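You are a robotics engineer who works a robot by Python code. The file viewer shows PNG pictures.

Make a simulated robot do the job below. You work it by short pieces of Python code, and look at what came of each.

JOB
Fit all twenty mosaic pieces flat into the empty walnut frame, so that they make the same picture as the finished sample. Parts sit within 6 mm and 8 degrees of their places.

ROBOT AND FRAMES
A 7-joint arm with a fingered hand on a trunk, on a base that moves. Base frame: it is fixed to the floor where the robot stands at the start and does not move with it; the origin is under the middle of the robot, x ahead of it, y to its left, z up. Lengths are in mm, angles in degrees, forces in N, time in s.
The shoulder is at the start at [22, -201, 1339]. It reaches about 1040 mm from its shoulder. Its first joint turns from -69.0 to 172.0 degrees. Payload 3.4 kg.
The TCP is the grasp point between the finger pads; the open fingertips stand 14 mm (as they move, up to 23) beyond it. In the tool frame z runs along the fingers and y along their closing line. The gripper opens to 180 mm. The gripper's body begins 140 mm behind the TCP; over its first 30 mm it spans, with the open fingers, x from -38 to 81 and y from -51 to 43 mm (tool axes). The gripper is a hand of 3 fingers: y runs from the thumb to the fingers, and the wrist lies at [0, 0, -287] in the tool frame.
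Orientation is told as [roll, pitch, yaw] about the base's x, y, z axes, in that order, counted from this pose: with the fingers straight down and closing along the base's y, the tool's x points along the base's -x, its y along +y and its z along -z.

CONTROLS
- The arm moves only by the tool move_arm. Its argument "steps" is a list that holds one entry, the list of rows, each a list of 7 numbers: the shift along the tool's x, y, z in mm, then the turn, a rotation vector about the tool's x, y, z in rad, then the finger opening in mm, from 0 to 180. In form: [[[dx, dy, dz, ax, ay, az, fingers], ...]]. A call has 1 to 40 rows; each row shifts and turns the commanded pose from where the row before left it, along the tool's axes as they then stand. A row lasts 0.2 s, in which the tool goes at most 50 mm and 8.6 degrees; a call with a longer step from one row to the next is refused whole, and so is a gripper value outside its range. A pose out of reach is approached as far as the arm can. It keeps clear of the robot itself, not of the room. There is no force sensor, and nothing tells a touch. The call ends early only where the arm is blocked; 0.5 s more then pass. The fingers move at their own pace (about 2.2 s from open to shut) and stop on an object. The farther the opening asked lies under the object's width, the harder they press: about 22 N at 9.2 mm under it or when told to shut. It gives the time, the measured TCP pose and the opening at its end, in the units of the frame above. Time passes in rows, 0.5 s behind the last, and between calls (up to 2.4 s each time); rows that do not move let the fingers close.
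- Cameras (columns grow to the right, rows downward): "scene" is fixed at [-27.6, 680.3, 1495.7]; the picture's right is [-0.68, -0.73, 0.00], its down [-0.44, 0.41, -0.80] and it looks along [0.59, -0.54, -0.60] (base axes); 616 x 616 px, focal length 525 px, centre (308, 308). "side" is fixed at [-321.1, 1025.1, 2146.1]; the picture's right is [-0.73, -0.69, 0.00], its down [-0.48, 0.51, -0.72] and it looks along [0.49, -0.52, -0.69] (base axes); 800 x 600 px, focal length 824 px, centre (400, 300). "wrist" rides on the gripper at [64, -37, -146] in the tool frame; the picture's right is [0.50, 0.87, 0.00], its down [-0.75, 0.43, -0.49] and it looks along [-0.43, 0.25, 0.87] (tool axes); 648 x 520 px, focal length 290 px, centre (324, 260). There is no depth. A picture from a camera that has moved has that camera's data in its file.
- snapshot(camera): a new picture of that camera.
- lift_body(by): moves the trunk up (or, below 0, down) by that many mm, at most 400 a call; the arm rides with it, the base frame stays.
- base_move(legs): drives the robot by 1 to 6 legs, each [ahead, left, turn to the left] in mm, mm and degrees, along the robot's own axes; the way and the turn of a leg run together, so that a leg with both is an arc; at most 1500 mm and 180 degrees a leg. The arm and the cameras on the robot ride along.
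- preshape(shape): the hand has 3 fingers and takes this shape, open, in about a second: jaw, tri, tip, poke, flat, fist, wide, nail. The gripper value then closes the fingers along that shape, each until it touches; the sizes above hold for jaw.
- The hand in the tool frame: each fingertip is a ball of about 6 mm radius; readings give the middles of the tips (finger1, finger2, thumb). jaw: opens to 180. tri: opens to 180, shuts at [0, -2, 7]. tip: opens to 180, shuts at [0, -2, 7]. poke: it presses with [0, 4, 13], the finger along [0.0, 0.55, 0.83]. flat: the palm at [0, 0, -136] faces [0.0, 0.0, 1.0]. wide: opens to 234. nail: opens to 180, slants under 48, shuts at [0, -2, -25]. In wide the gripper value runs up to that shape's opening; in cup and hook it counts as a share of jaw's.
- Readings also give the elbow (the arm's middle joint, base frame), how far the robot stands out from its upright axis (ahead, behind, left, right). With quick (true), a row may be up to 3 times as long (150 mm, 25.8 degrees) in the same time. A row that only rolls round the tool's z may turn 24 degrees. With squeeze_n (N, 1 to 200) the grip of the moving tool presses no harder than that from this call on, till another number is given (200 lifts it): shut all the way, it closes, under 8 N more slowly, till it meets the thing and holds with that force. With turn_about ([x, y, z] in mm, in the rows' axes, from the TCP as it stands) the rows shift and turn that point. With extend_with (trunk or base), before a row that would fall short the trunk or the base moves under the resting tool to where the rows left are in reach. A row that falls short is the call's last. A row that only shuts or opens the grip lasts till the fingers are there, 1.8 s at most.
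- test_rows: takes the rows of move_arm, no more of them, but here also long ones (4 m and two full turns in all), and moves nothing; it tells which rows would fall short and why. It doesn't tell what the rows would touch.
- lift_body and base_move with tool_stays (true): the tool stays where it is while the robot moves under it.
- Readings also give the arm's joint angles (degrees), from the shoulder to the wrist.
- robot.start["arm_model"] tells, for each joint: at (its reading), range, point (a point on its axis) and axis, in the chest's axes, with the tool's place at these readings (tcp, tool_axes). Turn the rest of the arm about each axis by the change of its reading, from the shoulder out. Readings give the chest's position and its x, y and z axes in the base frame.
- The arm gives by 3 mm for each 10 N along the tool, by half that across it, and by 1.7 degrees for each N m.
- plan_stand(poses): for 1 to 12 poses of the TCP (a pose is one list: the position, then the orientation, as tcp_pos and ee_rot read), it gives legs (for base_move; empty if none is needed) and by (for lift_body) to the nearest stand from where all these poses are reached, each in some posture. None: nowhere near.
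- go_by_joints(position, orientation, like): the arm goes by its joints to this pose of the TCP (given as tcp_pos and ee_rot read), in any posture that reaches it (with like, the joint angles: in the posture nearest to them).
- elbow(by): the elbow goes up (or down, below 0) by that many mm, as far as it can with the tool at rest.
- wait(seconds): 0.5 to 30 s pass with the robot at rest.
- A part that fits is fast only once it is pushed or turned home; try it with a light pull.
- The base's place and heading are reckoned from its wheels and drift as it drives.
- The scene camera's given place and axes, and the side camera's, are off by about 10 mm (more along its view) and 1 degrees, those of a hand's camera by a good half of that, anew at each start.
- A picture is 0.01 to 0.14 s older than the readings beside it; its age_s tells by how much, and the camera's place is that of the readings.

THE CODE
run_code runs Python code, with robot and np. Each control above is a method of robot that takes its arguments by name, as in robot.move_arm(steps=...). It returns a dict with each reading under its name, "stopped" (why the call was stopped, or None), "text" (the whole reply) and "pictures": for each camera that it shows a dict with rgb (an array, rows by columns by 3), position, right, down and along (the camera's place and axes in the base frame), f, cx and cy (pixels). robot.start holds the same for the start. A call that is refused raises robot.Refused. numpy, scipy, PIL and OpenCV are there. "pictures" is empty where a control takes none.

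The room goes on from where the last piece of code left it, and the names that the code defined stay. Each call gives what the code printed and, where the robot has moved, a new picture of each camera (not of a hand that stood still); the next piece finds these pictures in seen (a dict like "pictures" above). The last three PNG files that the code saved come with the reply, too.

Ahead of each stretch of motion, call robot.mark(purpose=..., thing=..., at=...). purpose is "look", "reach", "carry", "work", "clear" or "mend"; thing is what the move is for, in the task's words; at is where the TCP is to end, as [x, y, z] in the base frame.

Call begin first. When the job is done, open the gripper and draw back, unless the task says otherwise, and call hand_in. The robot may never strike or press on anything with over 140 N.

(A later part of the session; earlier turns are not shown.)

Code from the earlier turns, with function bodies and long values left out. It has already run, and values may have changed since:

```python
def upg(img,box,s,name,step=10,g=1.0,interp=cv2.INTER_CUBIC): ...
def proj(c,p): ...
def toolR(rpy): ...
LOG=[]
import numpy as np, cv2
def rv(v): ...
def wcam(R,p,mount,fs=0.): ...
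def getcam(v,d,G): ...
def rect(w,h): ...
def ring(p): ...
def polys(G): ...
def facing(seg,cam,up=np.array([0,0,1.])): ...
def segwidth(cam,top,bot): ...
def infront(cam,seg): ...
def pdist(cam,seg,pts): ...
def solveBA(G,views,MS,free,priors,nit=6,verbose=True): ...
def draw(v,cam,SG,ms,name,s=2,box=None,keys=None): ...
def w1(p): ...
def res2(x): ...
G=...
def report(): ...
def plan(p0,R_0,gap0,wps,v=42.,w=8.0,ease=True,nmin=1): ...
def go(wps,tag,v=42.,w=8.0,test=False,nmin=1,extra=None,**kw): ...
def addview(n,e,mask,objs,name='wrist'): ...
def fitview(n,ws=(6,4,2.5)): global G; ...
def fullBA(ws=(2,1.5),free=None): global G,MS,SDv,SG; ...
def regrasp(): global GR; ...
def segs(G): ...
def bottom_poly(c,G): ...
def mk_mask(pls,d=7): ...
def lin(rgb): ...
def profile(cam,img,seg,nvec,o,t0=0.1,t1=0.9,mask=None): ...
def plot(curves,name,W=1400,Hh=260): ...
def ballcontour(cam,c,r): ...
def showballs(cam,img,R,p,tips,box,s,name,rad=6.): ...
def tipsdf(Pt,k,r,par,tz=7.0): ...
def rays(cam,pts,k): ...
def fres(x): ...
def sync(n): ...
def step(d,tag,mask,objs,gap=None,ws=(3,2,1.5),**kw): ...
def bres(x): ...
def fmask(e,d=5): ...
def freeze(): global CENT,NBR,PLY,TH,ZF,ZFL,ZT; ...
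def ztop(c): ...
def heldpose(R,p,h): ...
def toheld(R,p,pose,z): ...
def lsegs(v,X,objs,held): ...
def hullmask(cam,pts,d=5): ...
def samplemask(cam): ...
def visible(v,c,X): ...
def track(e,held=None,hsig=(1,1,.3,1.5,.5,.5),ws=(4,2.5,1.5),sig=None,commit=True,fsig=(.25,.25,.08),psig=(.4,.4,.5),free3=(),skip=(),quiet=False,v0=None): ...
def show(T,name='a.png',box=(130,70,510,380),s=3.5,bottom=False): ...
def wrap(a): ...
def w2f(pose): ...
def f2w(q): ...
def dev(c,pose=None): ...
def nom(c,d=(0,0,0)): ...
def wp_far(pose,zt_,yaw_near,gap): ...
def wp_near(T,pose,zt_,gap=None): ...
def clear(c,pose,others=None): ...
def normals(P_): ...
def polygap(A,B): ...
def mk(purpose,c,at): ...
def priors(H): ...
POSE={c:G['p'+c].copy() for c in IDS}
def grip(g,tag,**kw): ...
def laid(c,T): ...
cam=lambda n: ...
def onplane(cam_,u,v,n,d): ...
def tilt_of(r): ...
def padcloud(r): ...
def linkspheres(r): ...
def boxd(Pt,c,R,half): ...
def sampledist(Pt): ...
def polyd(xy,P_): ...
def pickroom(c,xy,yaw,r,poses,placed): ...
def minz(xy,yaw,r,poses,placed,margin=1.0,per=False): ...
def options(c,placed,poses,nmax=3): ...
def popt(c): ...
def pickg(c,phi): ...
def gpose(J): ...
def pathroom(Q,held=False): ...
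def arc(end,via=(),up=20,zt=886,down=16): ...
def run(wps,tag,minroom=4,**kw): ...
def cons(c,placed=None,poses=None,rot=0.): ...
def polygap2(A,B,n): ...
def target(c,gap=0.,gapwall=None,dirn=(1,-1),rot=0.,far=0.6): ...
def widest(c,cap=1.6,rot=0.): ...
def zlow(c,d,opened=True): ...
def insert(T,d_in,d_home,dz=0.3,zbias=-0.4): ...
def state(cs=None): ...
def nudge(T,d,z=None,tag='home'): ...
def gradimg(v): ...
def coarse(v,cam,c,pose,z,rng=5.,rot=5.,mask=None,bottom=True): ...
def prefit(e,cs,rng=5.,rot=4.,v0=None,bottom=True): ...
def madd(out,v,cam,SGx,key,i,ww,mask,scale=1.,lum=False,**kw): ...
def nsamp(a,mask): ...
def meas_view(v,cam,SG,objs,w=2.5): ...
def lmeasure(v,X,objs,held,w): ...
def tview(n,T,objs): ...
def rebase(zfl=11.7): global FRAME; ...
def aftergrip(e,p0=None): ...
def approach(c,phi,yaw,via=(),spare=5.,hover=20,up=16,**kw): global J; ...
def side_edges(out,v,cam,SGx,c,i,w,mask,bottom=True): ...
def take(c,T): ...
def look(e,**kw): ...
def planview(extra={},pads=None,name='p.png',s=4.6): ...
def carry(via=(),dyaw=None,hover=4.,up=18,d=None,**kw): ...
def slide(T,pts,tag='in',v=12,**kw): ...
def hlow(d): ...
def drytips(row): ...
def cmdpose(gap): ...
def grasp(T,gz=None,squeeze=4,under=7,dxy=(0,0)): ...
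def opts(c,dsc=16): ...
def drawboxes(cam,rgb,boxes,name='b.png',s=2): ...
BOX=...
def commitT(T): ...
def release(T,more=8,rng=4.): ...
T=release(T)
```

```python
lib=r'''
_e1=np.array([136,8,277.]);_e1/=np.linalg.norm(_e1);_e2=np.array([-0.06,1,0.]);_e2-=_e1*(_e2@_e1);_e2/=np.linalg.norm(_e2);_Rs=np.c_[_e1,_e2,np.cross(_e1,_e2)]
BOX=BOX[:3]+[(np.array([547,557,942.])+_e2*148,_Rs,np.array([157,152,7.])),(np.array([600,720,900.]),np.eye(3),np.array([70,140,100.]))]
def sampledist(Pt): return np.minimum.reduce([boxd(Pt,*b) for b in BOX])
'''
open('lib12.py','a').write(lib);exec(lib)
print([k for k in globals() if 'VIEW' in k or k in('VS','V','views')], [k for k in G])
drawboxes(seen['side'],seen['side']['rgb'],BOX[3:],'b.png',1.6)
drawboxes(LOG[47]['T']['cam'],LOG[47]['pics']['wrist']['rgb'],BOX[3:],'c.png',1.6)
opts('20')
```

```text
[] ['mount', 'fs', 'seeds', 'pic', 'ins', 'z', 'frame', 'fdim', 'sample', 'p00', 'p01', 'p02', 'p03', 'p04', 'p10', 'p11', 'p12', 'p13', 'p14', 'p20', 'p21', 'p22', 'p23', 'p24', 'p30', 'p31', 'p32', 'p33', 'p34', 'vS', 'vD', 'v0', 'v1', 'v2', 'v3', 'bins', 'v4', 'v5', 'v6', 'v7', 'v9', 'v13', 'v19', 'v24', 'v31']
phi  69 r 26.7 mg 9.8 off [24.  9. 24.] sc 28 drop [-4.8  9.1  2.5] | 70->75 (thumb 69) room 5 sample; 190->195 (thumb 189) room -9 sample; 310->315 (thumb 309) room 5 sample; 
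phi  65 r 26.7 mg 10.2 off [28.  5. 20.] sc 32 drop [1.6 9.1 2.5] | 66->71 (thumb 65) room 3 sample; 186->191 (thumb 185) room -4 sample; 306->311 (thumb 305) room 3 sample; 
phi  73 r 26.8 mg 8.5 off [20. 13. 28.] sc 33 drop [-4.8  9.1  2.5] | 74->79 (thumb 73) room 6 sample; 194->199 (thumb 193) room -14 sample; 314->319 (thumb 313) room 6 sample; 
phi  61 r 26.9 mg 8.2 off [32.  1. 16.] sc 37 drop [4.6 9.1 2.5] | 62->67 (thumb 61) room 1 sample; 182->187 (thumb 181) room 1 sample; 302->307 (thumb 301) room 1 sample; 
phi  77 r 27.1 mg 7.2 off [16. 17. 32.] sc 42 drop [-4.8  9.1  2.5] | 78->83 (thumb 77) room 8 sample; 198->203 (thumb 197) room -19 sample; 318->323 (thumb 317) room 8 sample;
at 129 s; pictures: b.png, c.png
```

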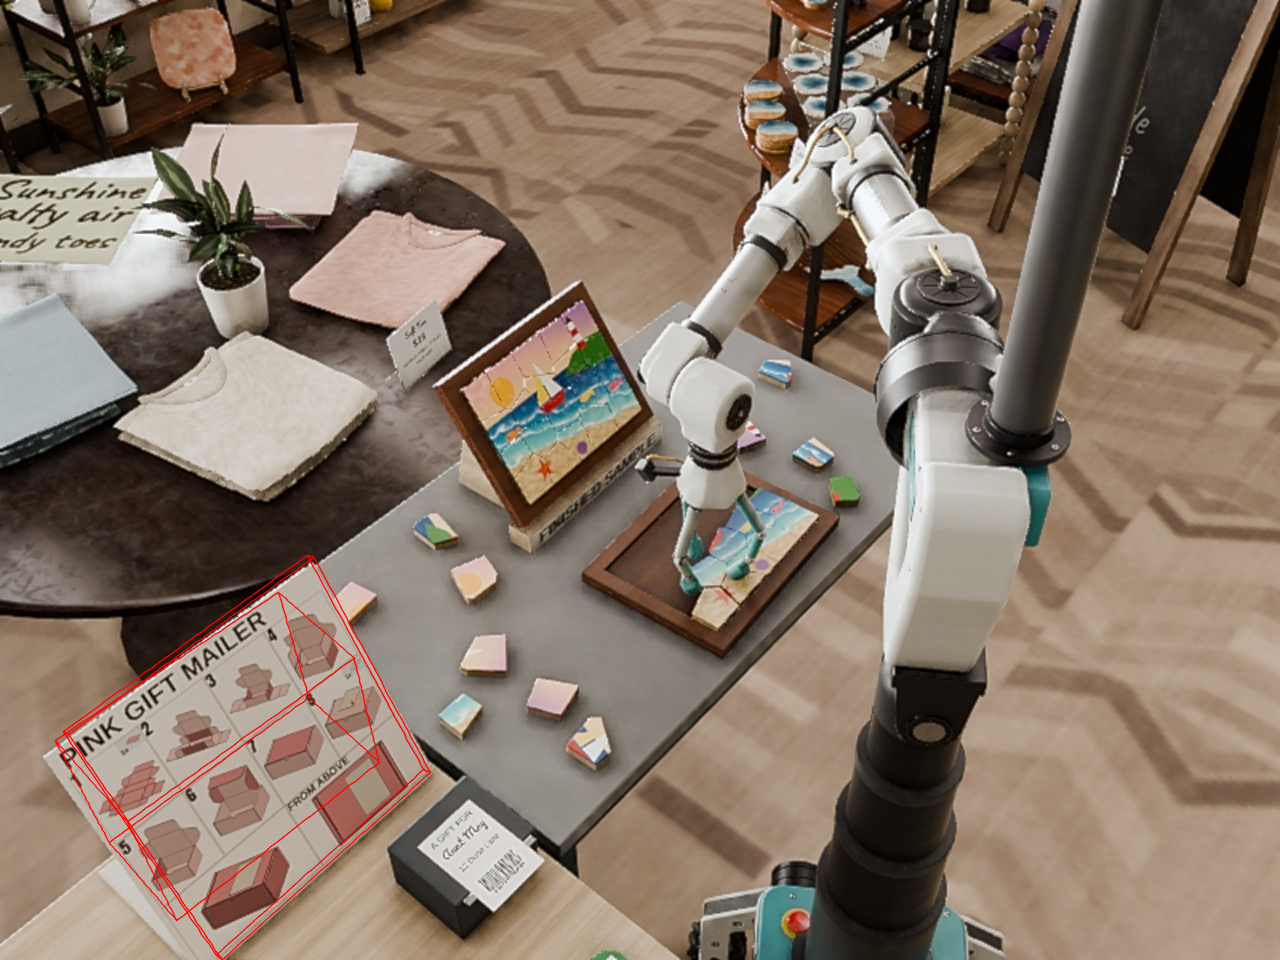

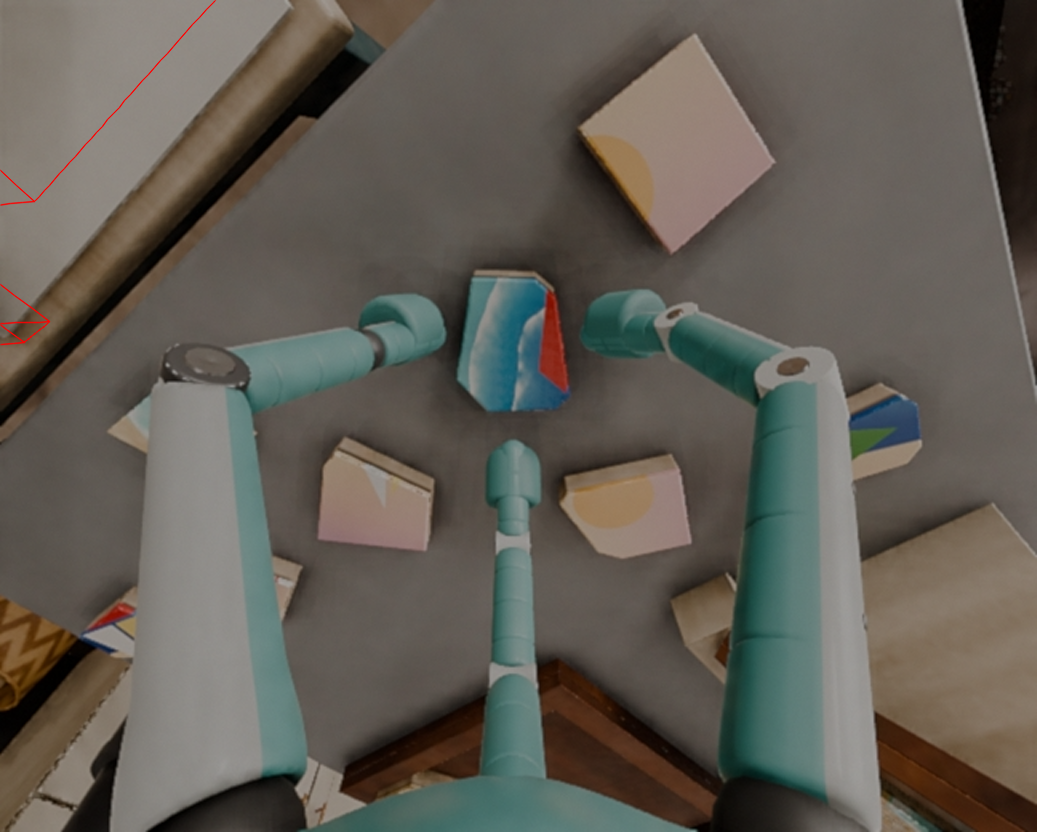

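```python
cam=LOG[47]['T']['cam']
def unp(cam,u,v,z):
    d=cam['along']+cam['right']*(u-cam['cx'])/cam['f']+cam['down']*(v-cam['cy'])/cam['f'];return cam['position']+d*(z-cam['position'][2])/d[2]
for z in (795,804,811): print(z,unp(cam,181,6,z),unp(cam,0,216,z))
lib=r'''
def sampledist(Pt):
    q=Pt-np.array([479,553,804.]);n=np.array([-277,0,136.]);n/=np.linalg.norm(n);n2=np.array([277,0,60.]);n2/=np.linalg.norm(n2)
    d=np.stack([q@n-3,-(q[:,1]-0.03*q[:,2])-0,(Pt-np.array([620,561,1085.]))@n2],-1)
    wedge=np.linalg.norm(np.maximum(d,0),axis=1)+np.minimum(d.max(1),0)
    return np.minimum.reduce([boxd(Pt,*b) for b in BOX[:3]]+[wedge])
'''
open('lib12.py','a').write(lib);exec(lib)
opts('20')
```

```text
795 [660.56 565.78 795.  ] [450.13 556.78 795.  ]
804 [662.27 562.35 804.  ] [460.69 553.73 804.  ]
811 [663.59 559.68 811.  ] [468.91 551.35 811.  ]
phi  69 r 26.7 mg 9.8 off [24.  9. 24.] sc 28 drop [-4.8  9.1  2.5] | 70->75 (thumb 69) room 10 sample; 190->195 (thumb 189) room -5 sample; 310->315 (thumb 309) room 10 sample; 
phi  65 r 26.7 mg 10.2 off [28.  5. 20.] sc 32 drop [1.6 9.1 2.5] | 66->71 (thumb 65) room 9 sample; 186->191 (thumb 185) room 0 sample; 306->311 (thumb 305) room 9 sample; 
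phi  73 r 26.8 mg 8.5 off [20. 13. 28.] sc 33 drop [-4.8  9.1  2.5] | 74->79 (thumb 73) room 12 sample; 194->199 (thumb 193) room -10 sample; 314->319 (thumb 313) room 12 sample; 
phi  61 r 26.9 mg 8.2 off [32.  1. 16.] sc 37 drop [4.6 9.1 2.5] | 62->67 (thumb 61) room 7 sample; 182->187 (thumb 181) room 5 sample; 302->307 (thumb 301) room 7 sample; 
phi  77 r 27.1 mg 7.2 off [16. 17. 32.] sc 42 drop [-4.8  9.1  2.5] | 78->83 (thumb 77) room 14 sample; 198->203 (thumb 197) room -14 sample; 318->323 (thumb 317) room 14 sample;
at 129 s; pictures: none, as the robot has not moved
```

```python
cs=getcam(dict(kind='scene',cam=seen['scene']),G['vS'],G);cd=getcam(dict(kind='side',cam=seen['side']),G['vD'],G)
upg(seen['scene']['rgb'],(0,280,200,560),3.5,'a.png');upg(seen['side']['rgb'],(150,330,330,540),4.5,'b.png')
def tri(obs):
    A=np.zeros((3,3));b=np.zeros(3)
    for cam,u,v in obs:
        d=cam['along']+cam['right']*(u-cam['cx'])/cam['f']+cam['down']*(v-cam['cy'])/cam['f'];d/=np.linalg.norm(d);M=np.eye(3)-np.outer(d,d);A+=M;b+=M@cam['position']
    p=np.linalg.solve(A,b);return p,[proj(c,p)-[u,v] for c,u,v in obs]
print(tri([(cs,127,487),(cd,272,483)]),tri([(cs,27,305),(cd,196,353)]))
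for i,e in enumerate(LOG):
    if 'T' in e and 'wrist' in e['pics']:
        cam=e['T']['cam'];q=np.array([470,553,804.])
        if (q-cam['position'])@cam['along']>30:
            u=proj(cam,q)
            if 0<u[0]<648 and 0<u[1]<520: print(i,e['tag'],u,np.linalg.norm(q-cam['position']))
```

```text
(array([469.19, 552.43, 820.71]), [array([-0.13,  1.03]), array([-0.  , -0.85])]) (array([ 618.16,  559.54, 1076.26]), [array([ 0.13, -0.16]), array([-0.08,  0.06])])
9 hover 34 [531.29 510.67] 696.1830027184236
10 in 34 [531.04 517.78] 696.1397600423567
11 home 34 [531.   518.71] 698.2783902325447
12 open 34 [530.98 519.86] 698.8612227350615
13 above 33 [373.86 434.35] 417.86030841734635
14 grip 33 [371.32 452.54] 412.3001878257652
15 hover 33 [285.68 515.  ] 659.234986984145
21 hover 32 [  1.29 433.3 ] 590.6389616758174
39 hover 24 [ 87.49 499.03] 696.059709040403
40 in 24 [ 75.18 510.47] 693.1394832247577
41 open 24 [ 74.74 511.03] 693.1295593437287
47 above 22 [  7.75 210.04] 316.385928076753
at 129 s; pictures: a.png, b.png
```

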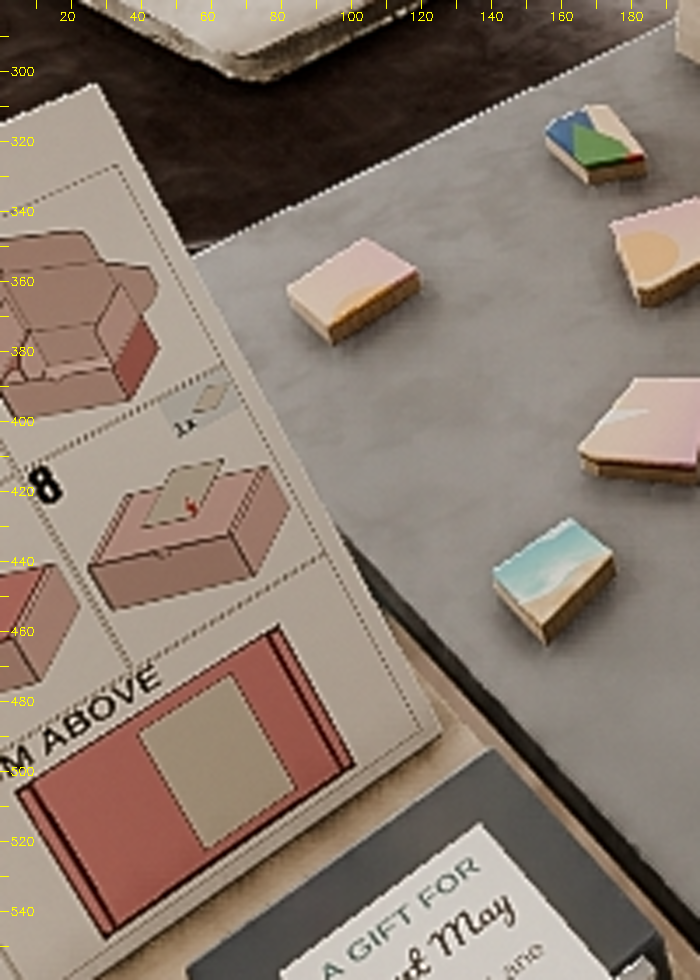

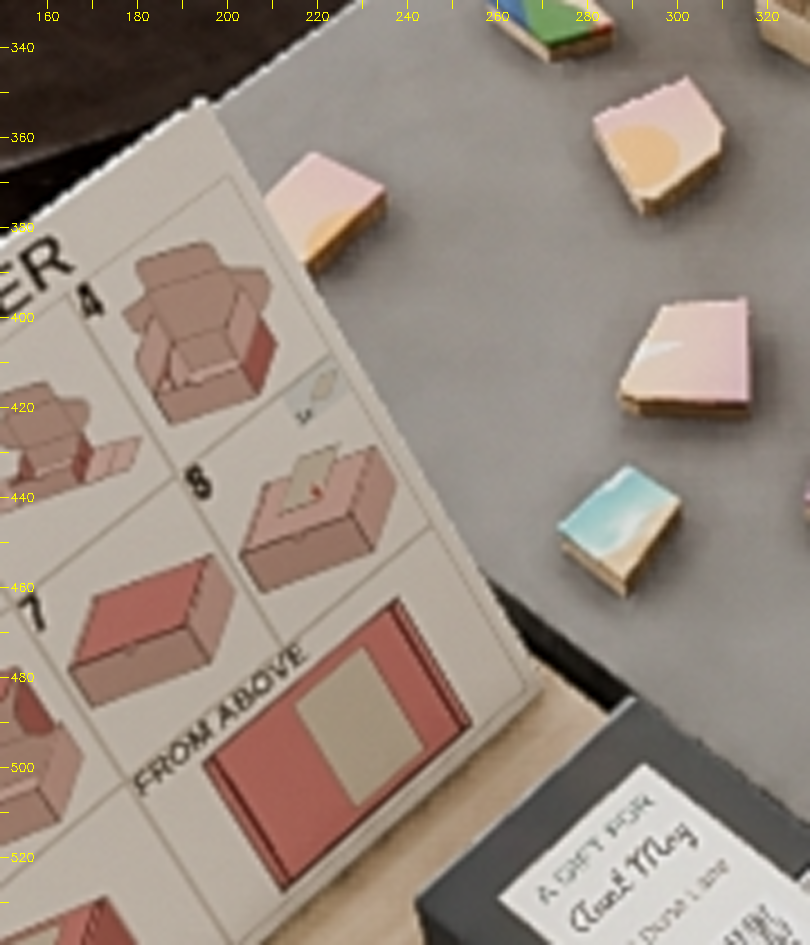

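```python
lib=r'''
def sampledist(Pt):
    q=Pt-np.array([462,552,810.]);n=np.array([-.866,0,.5]);n2=np.array([277,0,60.]);n2/=np.linalg.norm(n2)
    d=np.stack([q@n,-(q[:,1]-0.04*q[:,0]),(Pt-np.array([622,561,1082.]))@n2],-1)
    wedge=np.linalg.norm(np.maximum(d,0),axis=1)+np.minimum(d.max(1),0)
    return np.minimum.reduce([boxd(Pt,*b) for b in BOX[:3]]+[wedge])
'''
open('lib12.py','a').write(lib);exec(lib)
opts('20')
T=approach('20',73,74,spare=5.5,via=[(480,410)])
if T: show(T); print(LOG[-1]['elbow'])
```

```text
phi  69 r 26.7 mg 9.8 off [24.  9. 24.] sc 28 drop [-4.8  9.1  2.5] | 70->75 (thumb 69) room 5 sample; 190->195 (thumb 189) room -7 sample; 310->315 (thumb 309) room 5 sample; 
phi  65 r 26.7 mg 10.2 off [28.  5. 20.] sc 32 drop [1.6 9.1 2.5] | 66->71 (thumb 65) room 3 sample; 186->191 (thumb 185) room -2 sample; 306->311 (thumb 305) room 3 sample; 
phi  73 r 26.8 mg 8.5 off [20. 13. 28.] sc 33 drop [-4.8  9.1  2.5] | 74->79 (thumb 73) room 8 sample; 194->199 (thumb 193) room -12 sample; 314->319 (thumb 313) room 8 sample; 
phi  61 r 26.9 mg 8.2 off [32.  1. 16.] sc 37 drop [4.6 9.1 2.5] | 62->67 (thumb 61) room 1 sample; 182->187 (thumb 181) room 1 sample; 302->307 (thumb 301) room 1 sample; 
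phi  77 r 27.1 mg 7.2 off [16. 17. 32.] sc 42 drop [-4.8  9.1  2.5] | 78->83 (thumb 77) room 10 sample; 198->203 (thumb 197) room -17 sample; 318->323 (thumb 317) room 10 sample; 
room (np.float64(7.866190004037513), 'sample') yaw 73.7076577317963 open 52.64320798326547
57 above 20 t 132.8 pos [508.0, 477.5, 859.8] rot [0.1, 0.1, 73.3] gap 52.6 stopped None q [78.0, 25.7, -100.2, 79.9, -98.8, 73.0, 108.0]
   rows 17 cmd [506.82 477.9  860.96] 73.71 err [ 1.18 -0.4  -1.16] tips [[27.7, 16.3, 6.3], [-27.2, 15.9, 6.9], [0.1, -31.4, 7.2]] chest z 1339.5
  coarse 20 [0.4 0.  0. ]
  tcp [507.82 477.68 860.14] eu [-0.03  0.07 73.34] dv [ 0.43 -0.14 -0.2   0.01 -0.12  0.03] | n 21 med 0.46 out 0 frame d [0. 0. 0.] dz [0.]
  moved {}
[544.4, 141.4, 1259.8]
at 133 s; pictures: scene, wrist, side, a.png
```

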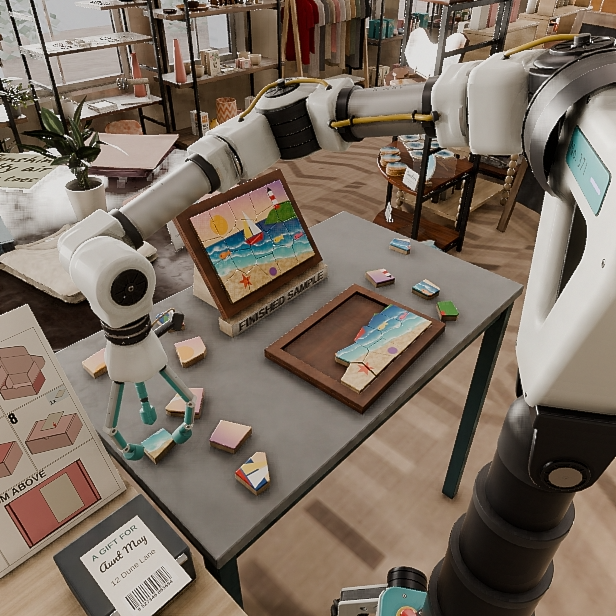

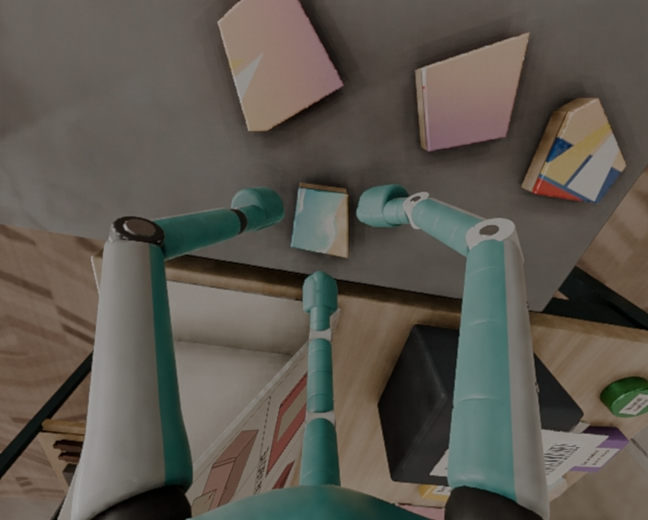

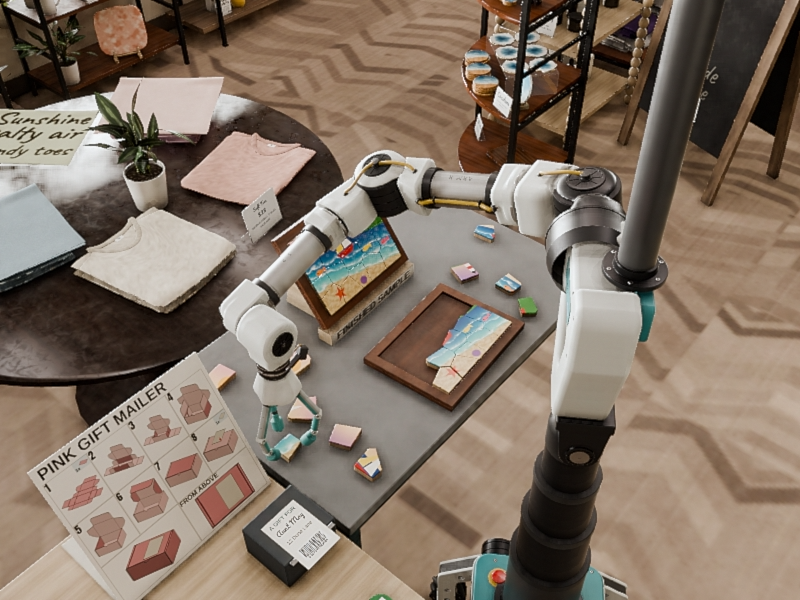

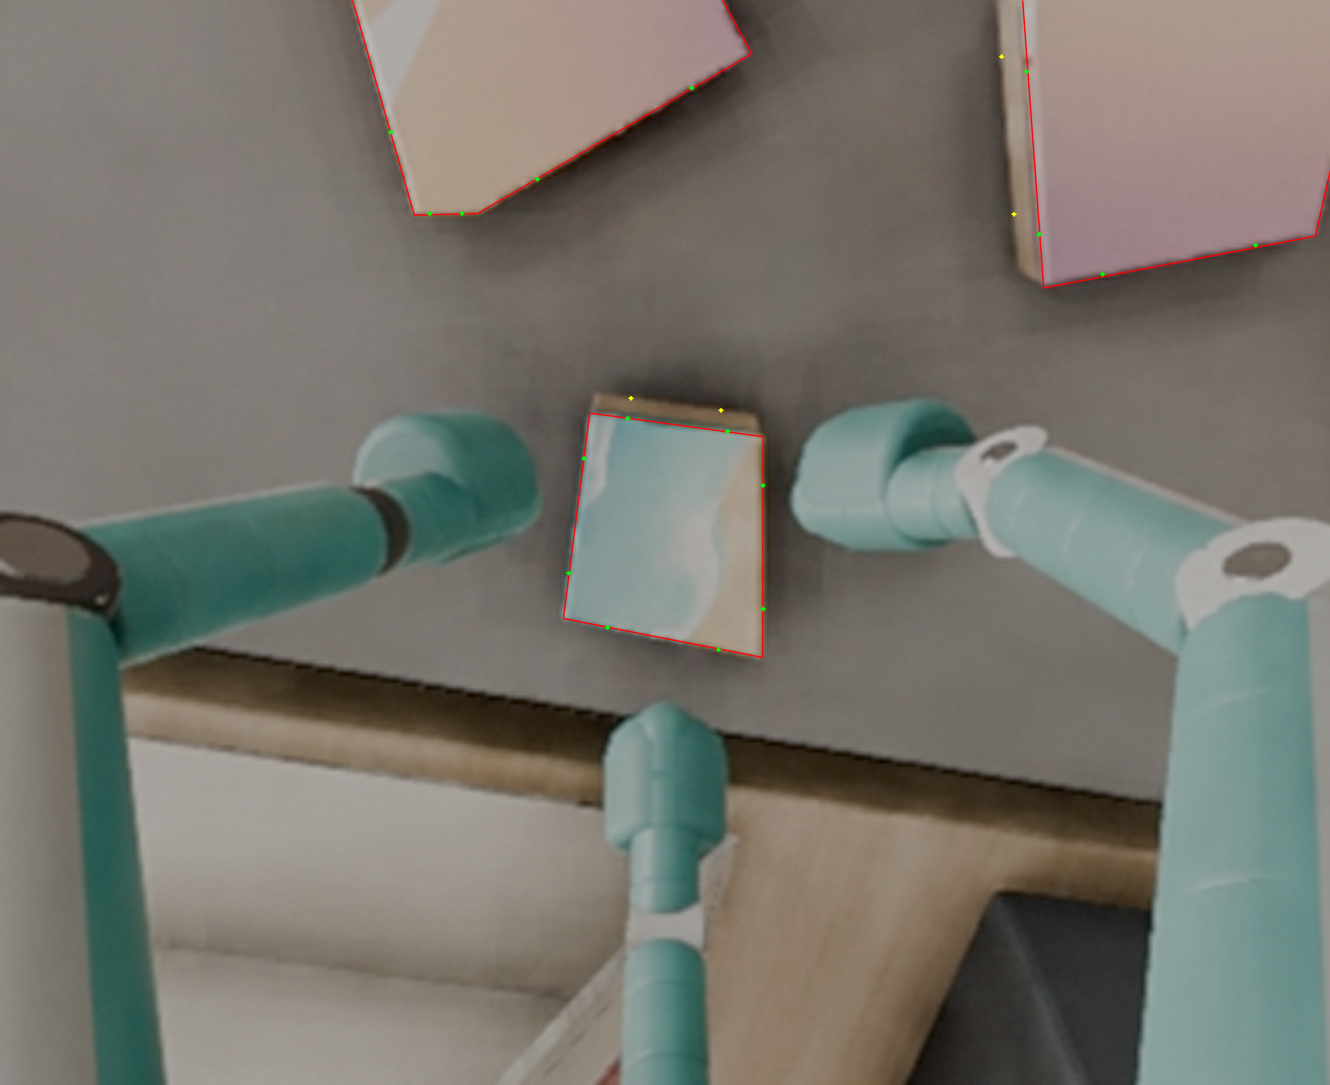

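```python
cam=T['cam'];p0,res=tri([(cs,126,489),(cd,269.5,483),(cam,340,309)]);print(p0,res)
p1=np.array([618,559.5,1076]);print([proj(cam,p0+t*(p1-p0)) for t in (.1,.2,.3,.4,.5)])
xy,y=gpose(J);R=toolR([0,0,y]);ls=linkspheres(J['g']['r']+5.5);W=ls[:,:3]@R.T+np.r_[xy,841]
E_=p0+np.linspace(0,1,300)[:,None]*(p1-p0);dd=np.linalg.norm(W[:,None]-E_,axis=-1).min(1)-ls[:,3];print(dd.min(),W[dd.argmin()])
if dd.min()>6:
    T=grasp(T,gz=16.6);show(T,box=(245,160,395,305),s=7,bottom=True)
    c='20';print(cons(c));print(widest(c),target(c,-.4,-.5));pose=nom(c,(2.6,-0.5,0));w=wp_far(pose,0,79,0)
    planview({c:pose},(np.array(w[:2]),w[3],J['g']['r']-2.8))
```

```text
[474.34 553.31 813.72] [array([-0.47,  0.02]), array([0.77, 0.  ]), array([-0.92,  0.32])]
[array([322.64, 328.48]), array([302.16, 352.34]), array([275.95, 382.88]), array([241.22, 423.36]), array([192.98, 479.58])]
10.682040228573008 [493.96 531.72 855.  ]
58 grip 20 t 135.3 pos [506.8, 479.3, 840.0] rot [0.0, -0.1, 73.9] gap 38.1 stopped None q [76.4, 25.0, -100.6, 78.3, -99.6, 71.5, 107.0]
   rows 6 cmd [506.06 478.25 841.66] 74.08 err [ 0.74  1.05 -1.66] tips [[22.8, 13.0, 7.3], [-20.6, 11.8, 7.7], [-0.6, -23.4, 7.3]] chest z 1339.5
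  coarse 20 [-0.8 -0.4  0. ]
  free fit z,tilt [-0.25  1.71  0.93] +- [1.45 0.88 1.53]
  tcp [506.98 478.32 840.87] eu [ 0.02 -0.02 73.92] dv [-0.29 -0.65  0.61 -0.02 -0.02  0.01] | n 21 med 0.47 out 1 frame d [0. 0. 0.] dz [0.]
  moved {}
held [   3.64   -2.02   16.12 -163.06    0.02    0.02]
  grip centre in tool [ 0.83  0.7  16.12] width 41.6 read 38.1 edges 5
[('21', array([1.  , 0.08]), np.float64(3.178667472900486)), ('30', array([ 0.26, -0.97]), np.float64(0.6083949188480577)), ('L', array([-1.,  0.]), np.float64(0.45743662963170095))]
(array([1.47, 1.42, 0.  ]), np.float64(1.6)) [ 3.6  -0.08  0.  ]
at 135 s; pictures: scene, wrist, side, a.png, p.png
```

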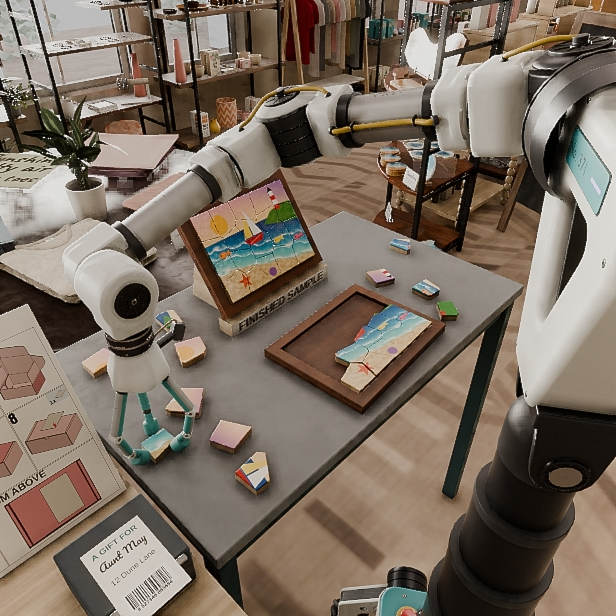

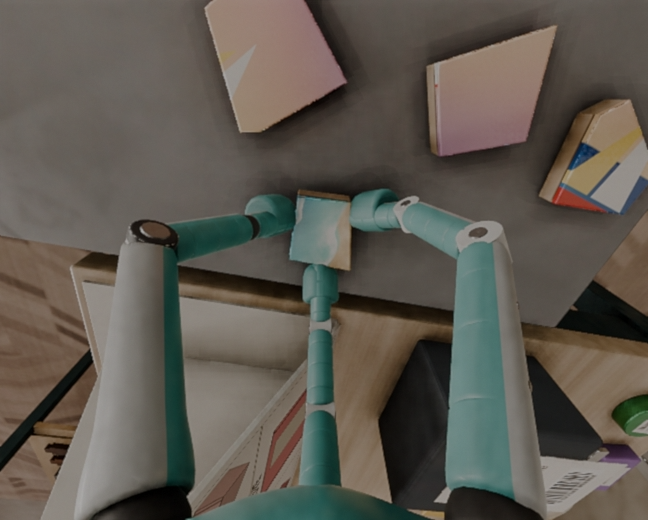

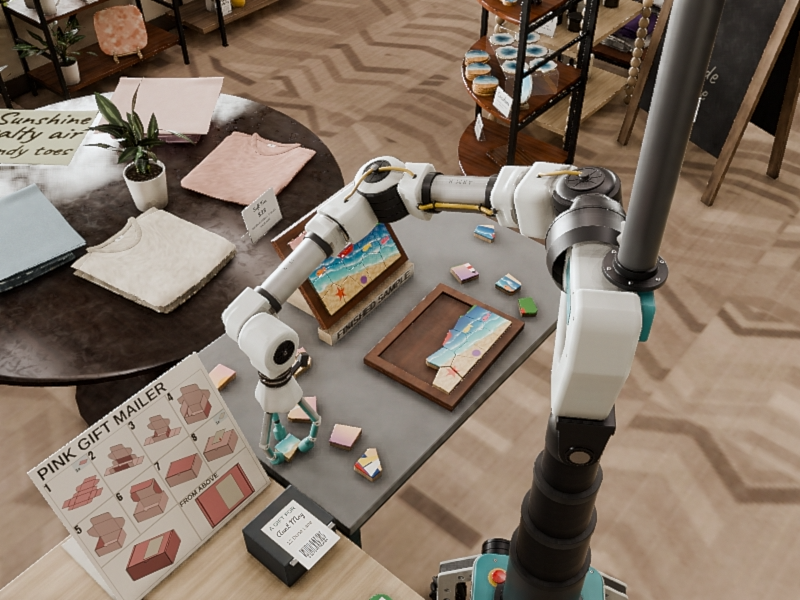

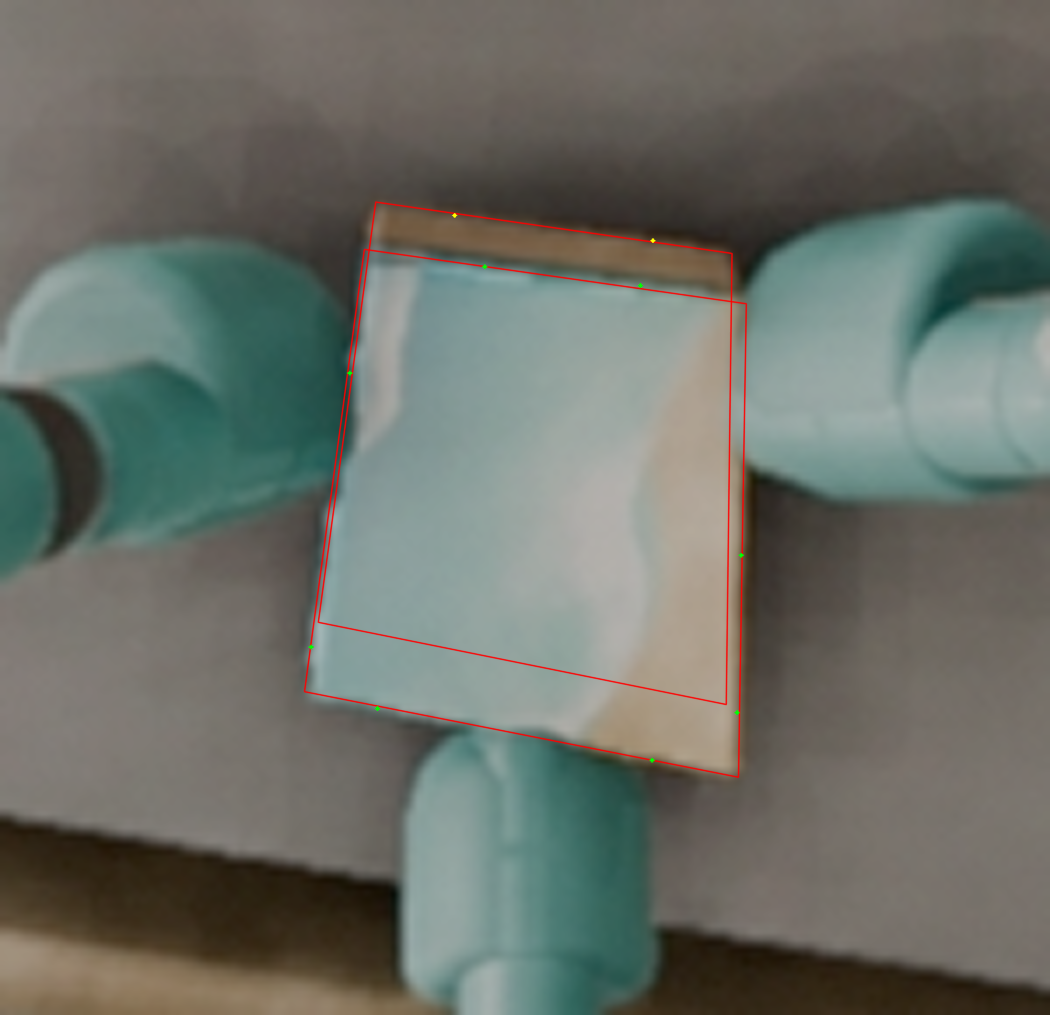

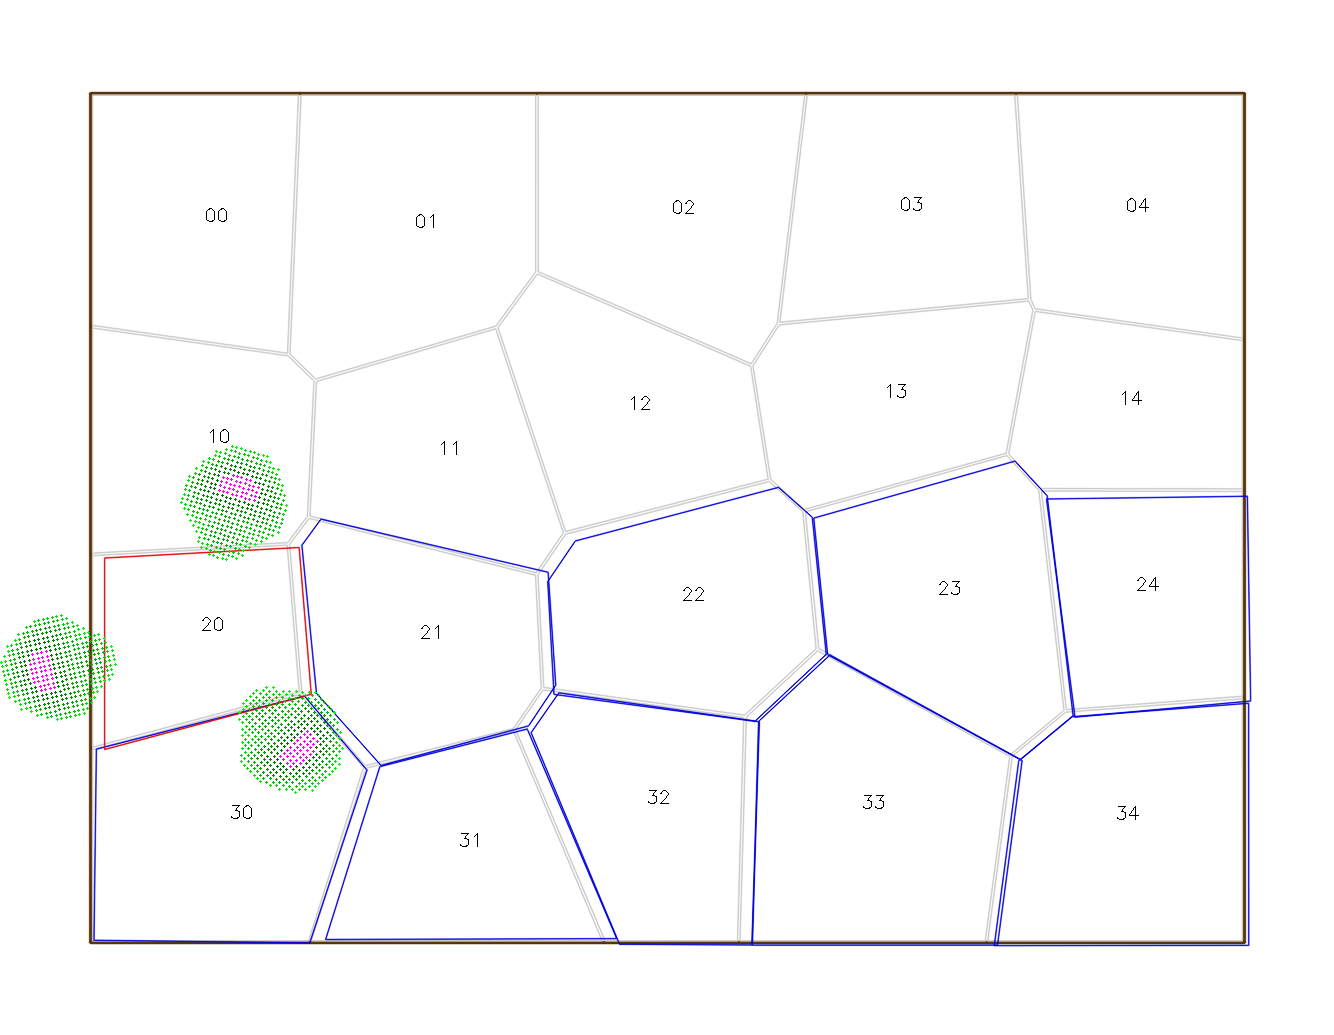

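```python
T=carry(d=(0.9,2.4,0),via=[(480,400)])
if T: show(T); print([(d,round(hlow(d),1)) for d in [(0.9,2.4,0),(2.7,-.9,0)]]); state(['30','31','21'])
```

```text
entry (0.9, 2.4, 0) {'21': 2.08, '30': 2.7, 'L': 1.36} home [ 3.49 -0.01  0.  ]
59 hover 20 t 138.2 pos [424.2, 158.9, 870.0] rot [0.3, 0.2, 79.2] gap 36.1 stopped None q [79.9, 71.8, -110.8, 129.5, -113.0, 69.3, 108.1]
   rows 12 cmd [424.66 160.46 870.51] 79.33 err [-0.46 -1.56 -0.51] tips [[22.8, 13.0, 7.3], [-20.0, 12.1, 7.9], [-0.6, -23.4, 7.3]] chest z 1335.7
  tcp [424.23 159.82 870.33] eu [ 0.33  0.24 79.31] dv [ 0.02  0.58 -0.    0.01  0.04  0.05] | n 45 med 0.29 out 1 frame d [-0.09 -0.02  0.04] dz [0.03]
  held [   4.49   -2.16   16.2  -160.07    0.56   -0.14] +- [0.2  0.24 0.29 0.29 0.51 0.53] change [ 0.85 -0.14  0.09  2.99  0.54 -0.15] edges 4 
   world [425.41 154.96 -80.76] top 854.13 lean [-0.21  0.14]
  moved {'31': [-0.1, -0.5, -0.0], '32': [-0.1, 0.4, 0.1]}
  dev [2.35 1.83 2.93] gaps {'21': 0.53, '30': 0.2, 'L': 2.01} bottom over floor 17.7
[((0.9, 2.4, 0), np.float64(9.1)), ((2.7, -0.9, 0), np.float64(9.1))]
   30 dev [ 0.44 -0.18 -0.87] {'21': 2.67, '31': 2.97, 'B': -0.11, 'L': 0.49}
   31 dev [3.48 0.39 0.11] {'21': 0.39, '32': -0.63, 'B': 0.66, '30': 2.97}
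   21 dev [3.08 0.4  0.98] {'22': -0.66, '32': 0.91, '31': 0.39, '30': 2.67}
at 138 s; pictures: scene, wrist, side, a.png
```

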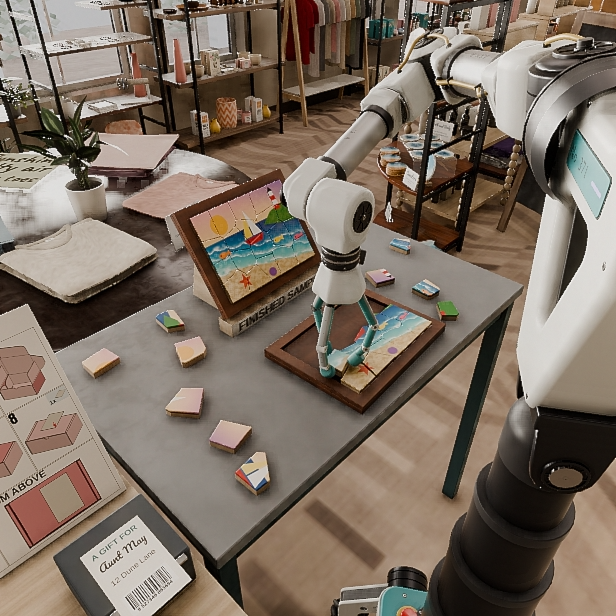

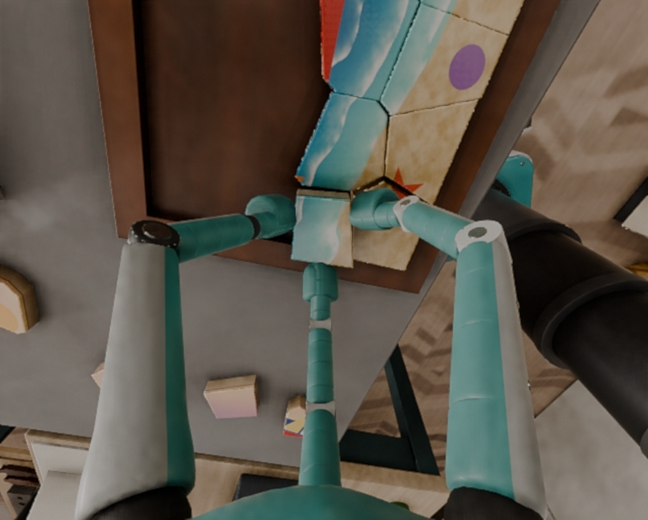

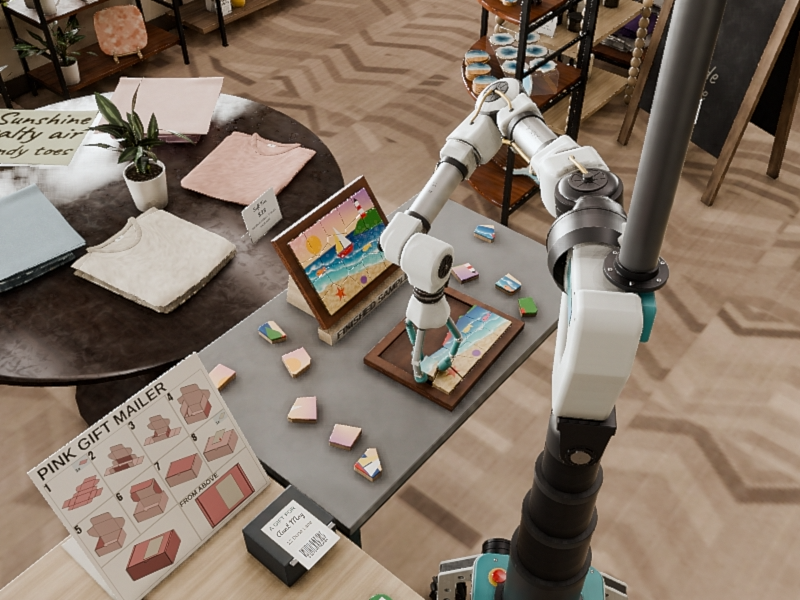

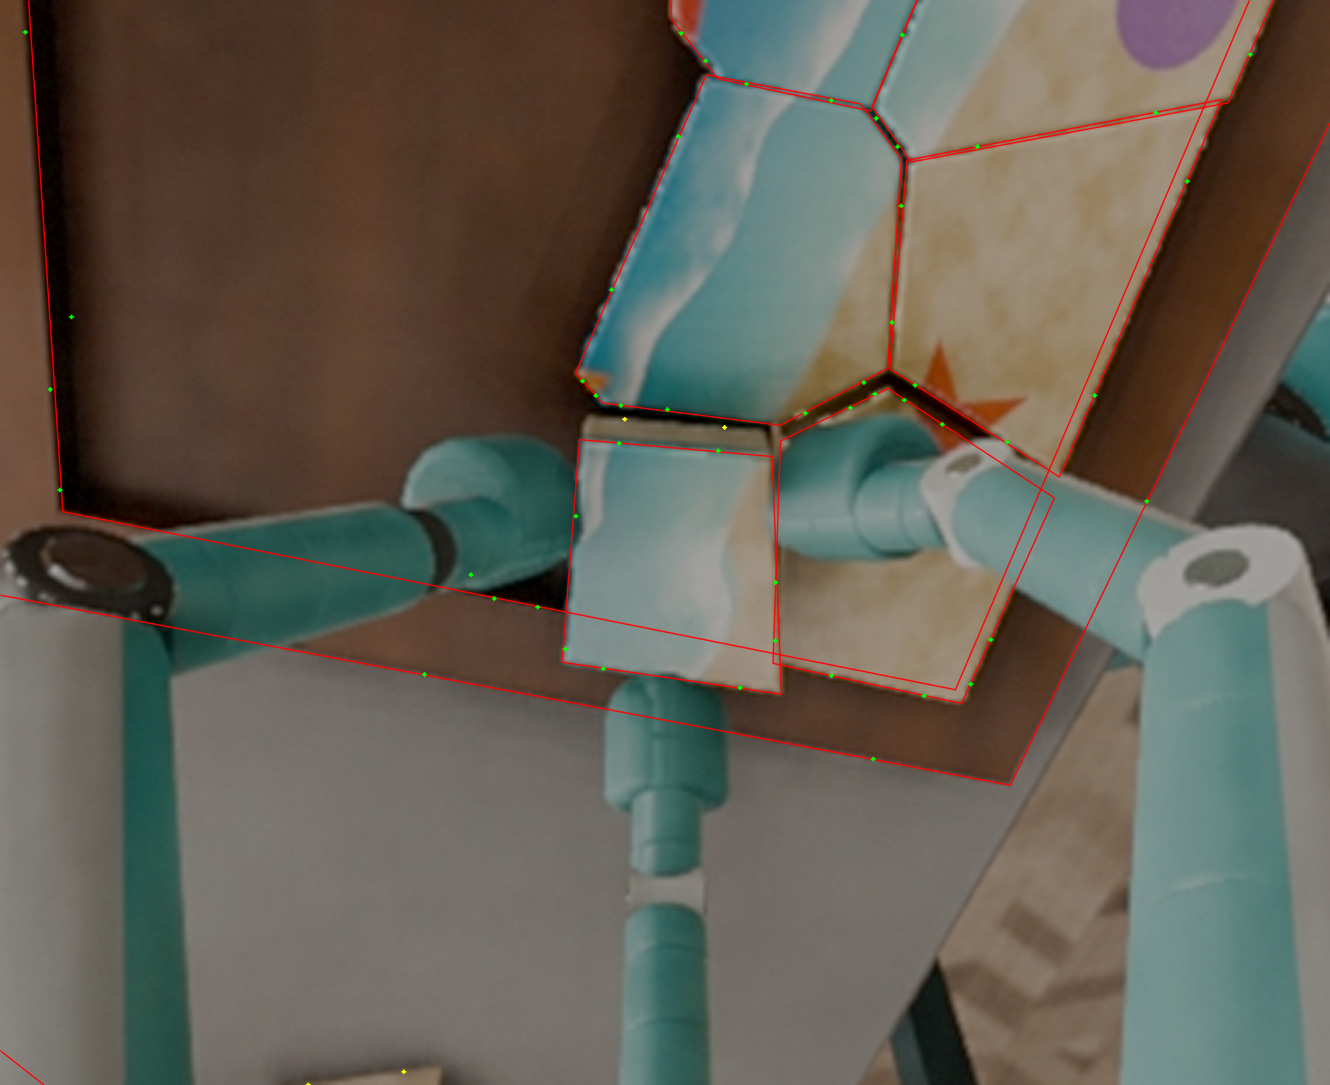

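```python
T=slide(T,[((1.4,2.2,0),15.0),((1.5,2.0,0),9.8),((2.6,-0.9,0),9.8)]); show(T); state(['30','31','21'])
```

```text
60 in 20 t 139.3 pos [421.7, 159.6, 862.4] rot [0.2, -0.1, 76.3] gap 36.1 stopped None q [78.5, 71.6, -110.7, 129.4, -114.6, 68.4, 111.9]
   rows 3 tips [[22.8, 13.0, 7.3], [-20.0, 12.1, 7.9], [-0.6, -23.4, 7.3]]
  tcp [421.56 160.04 862.48] eu [ 0.18 -0.14 76.29] dv [-0.06 -0.09  0.31 -0.01 -0.    0.01] | n 43 med 0.37 out 1 frame d [-0.03  0.04  0.02] dz [0.13]
  held [   4.36   -2.2    16.18 -160.15    0.49   -0.05] +- [0.22 0.25 0.29 0.28 0.51 0.53] change [-0.17 -0.02  0.06 -0.08  0.2   0.  ] edges 4 
   world [422.63 155.33 -83.86] top 846.28 lean [-0.35 -0.12]
  moved {}
  dev [ 1.71 -0.84 -0.18] gaps {'21': 1.57, '30': -0.25, 'L': 2.09} bottom over floor 9.8
   30 dev [ 0.7  -0.44 -0.62] {'21': 2.67, '31': 2.78, 'B': -0.3, 'L': 0.87}
   31 dev [3.54 0.45 0.05] {'21': 0.36, '32': -0.78, 'B': 0.75, '30': 2.78}
   21 dev [3.05 0.43 1.  ] {'22': -0.69, '32': 0.86, '31': 0.36, '30': 2.67}
at 139 s; pictures: scene, wrist, side, a.png
```

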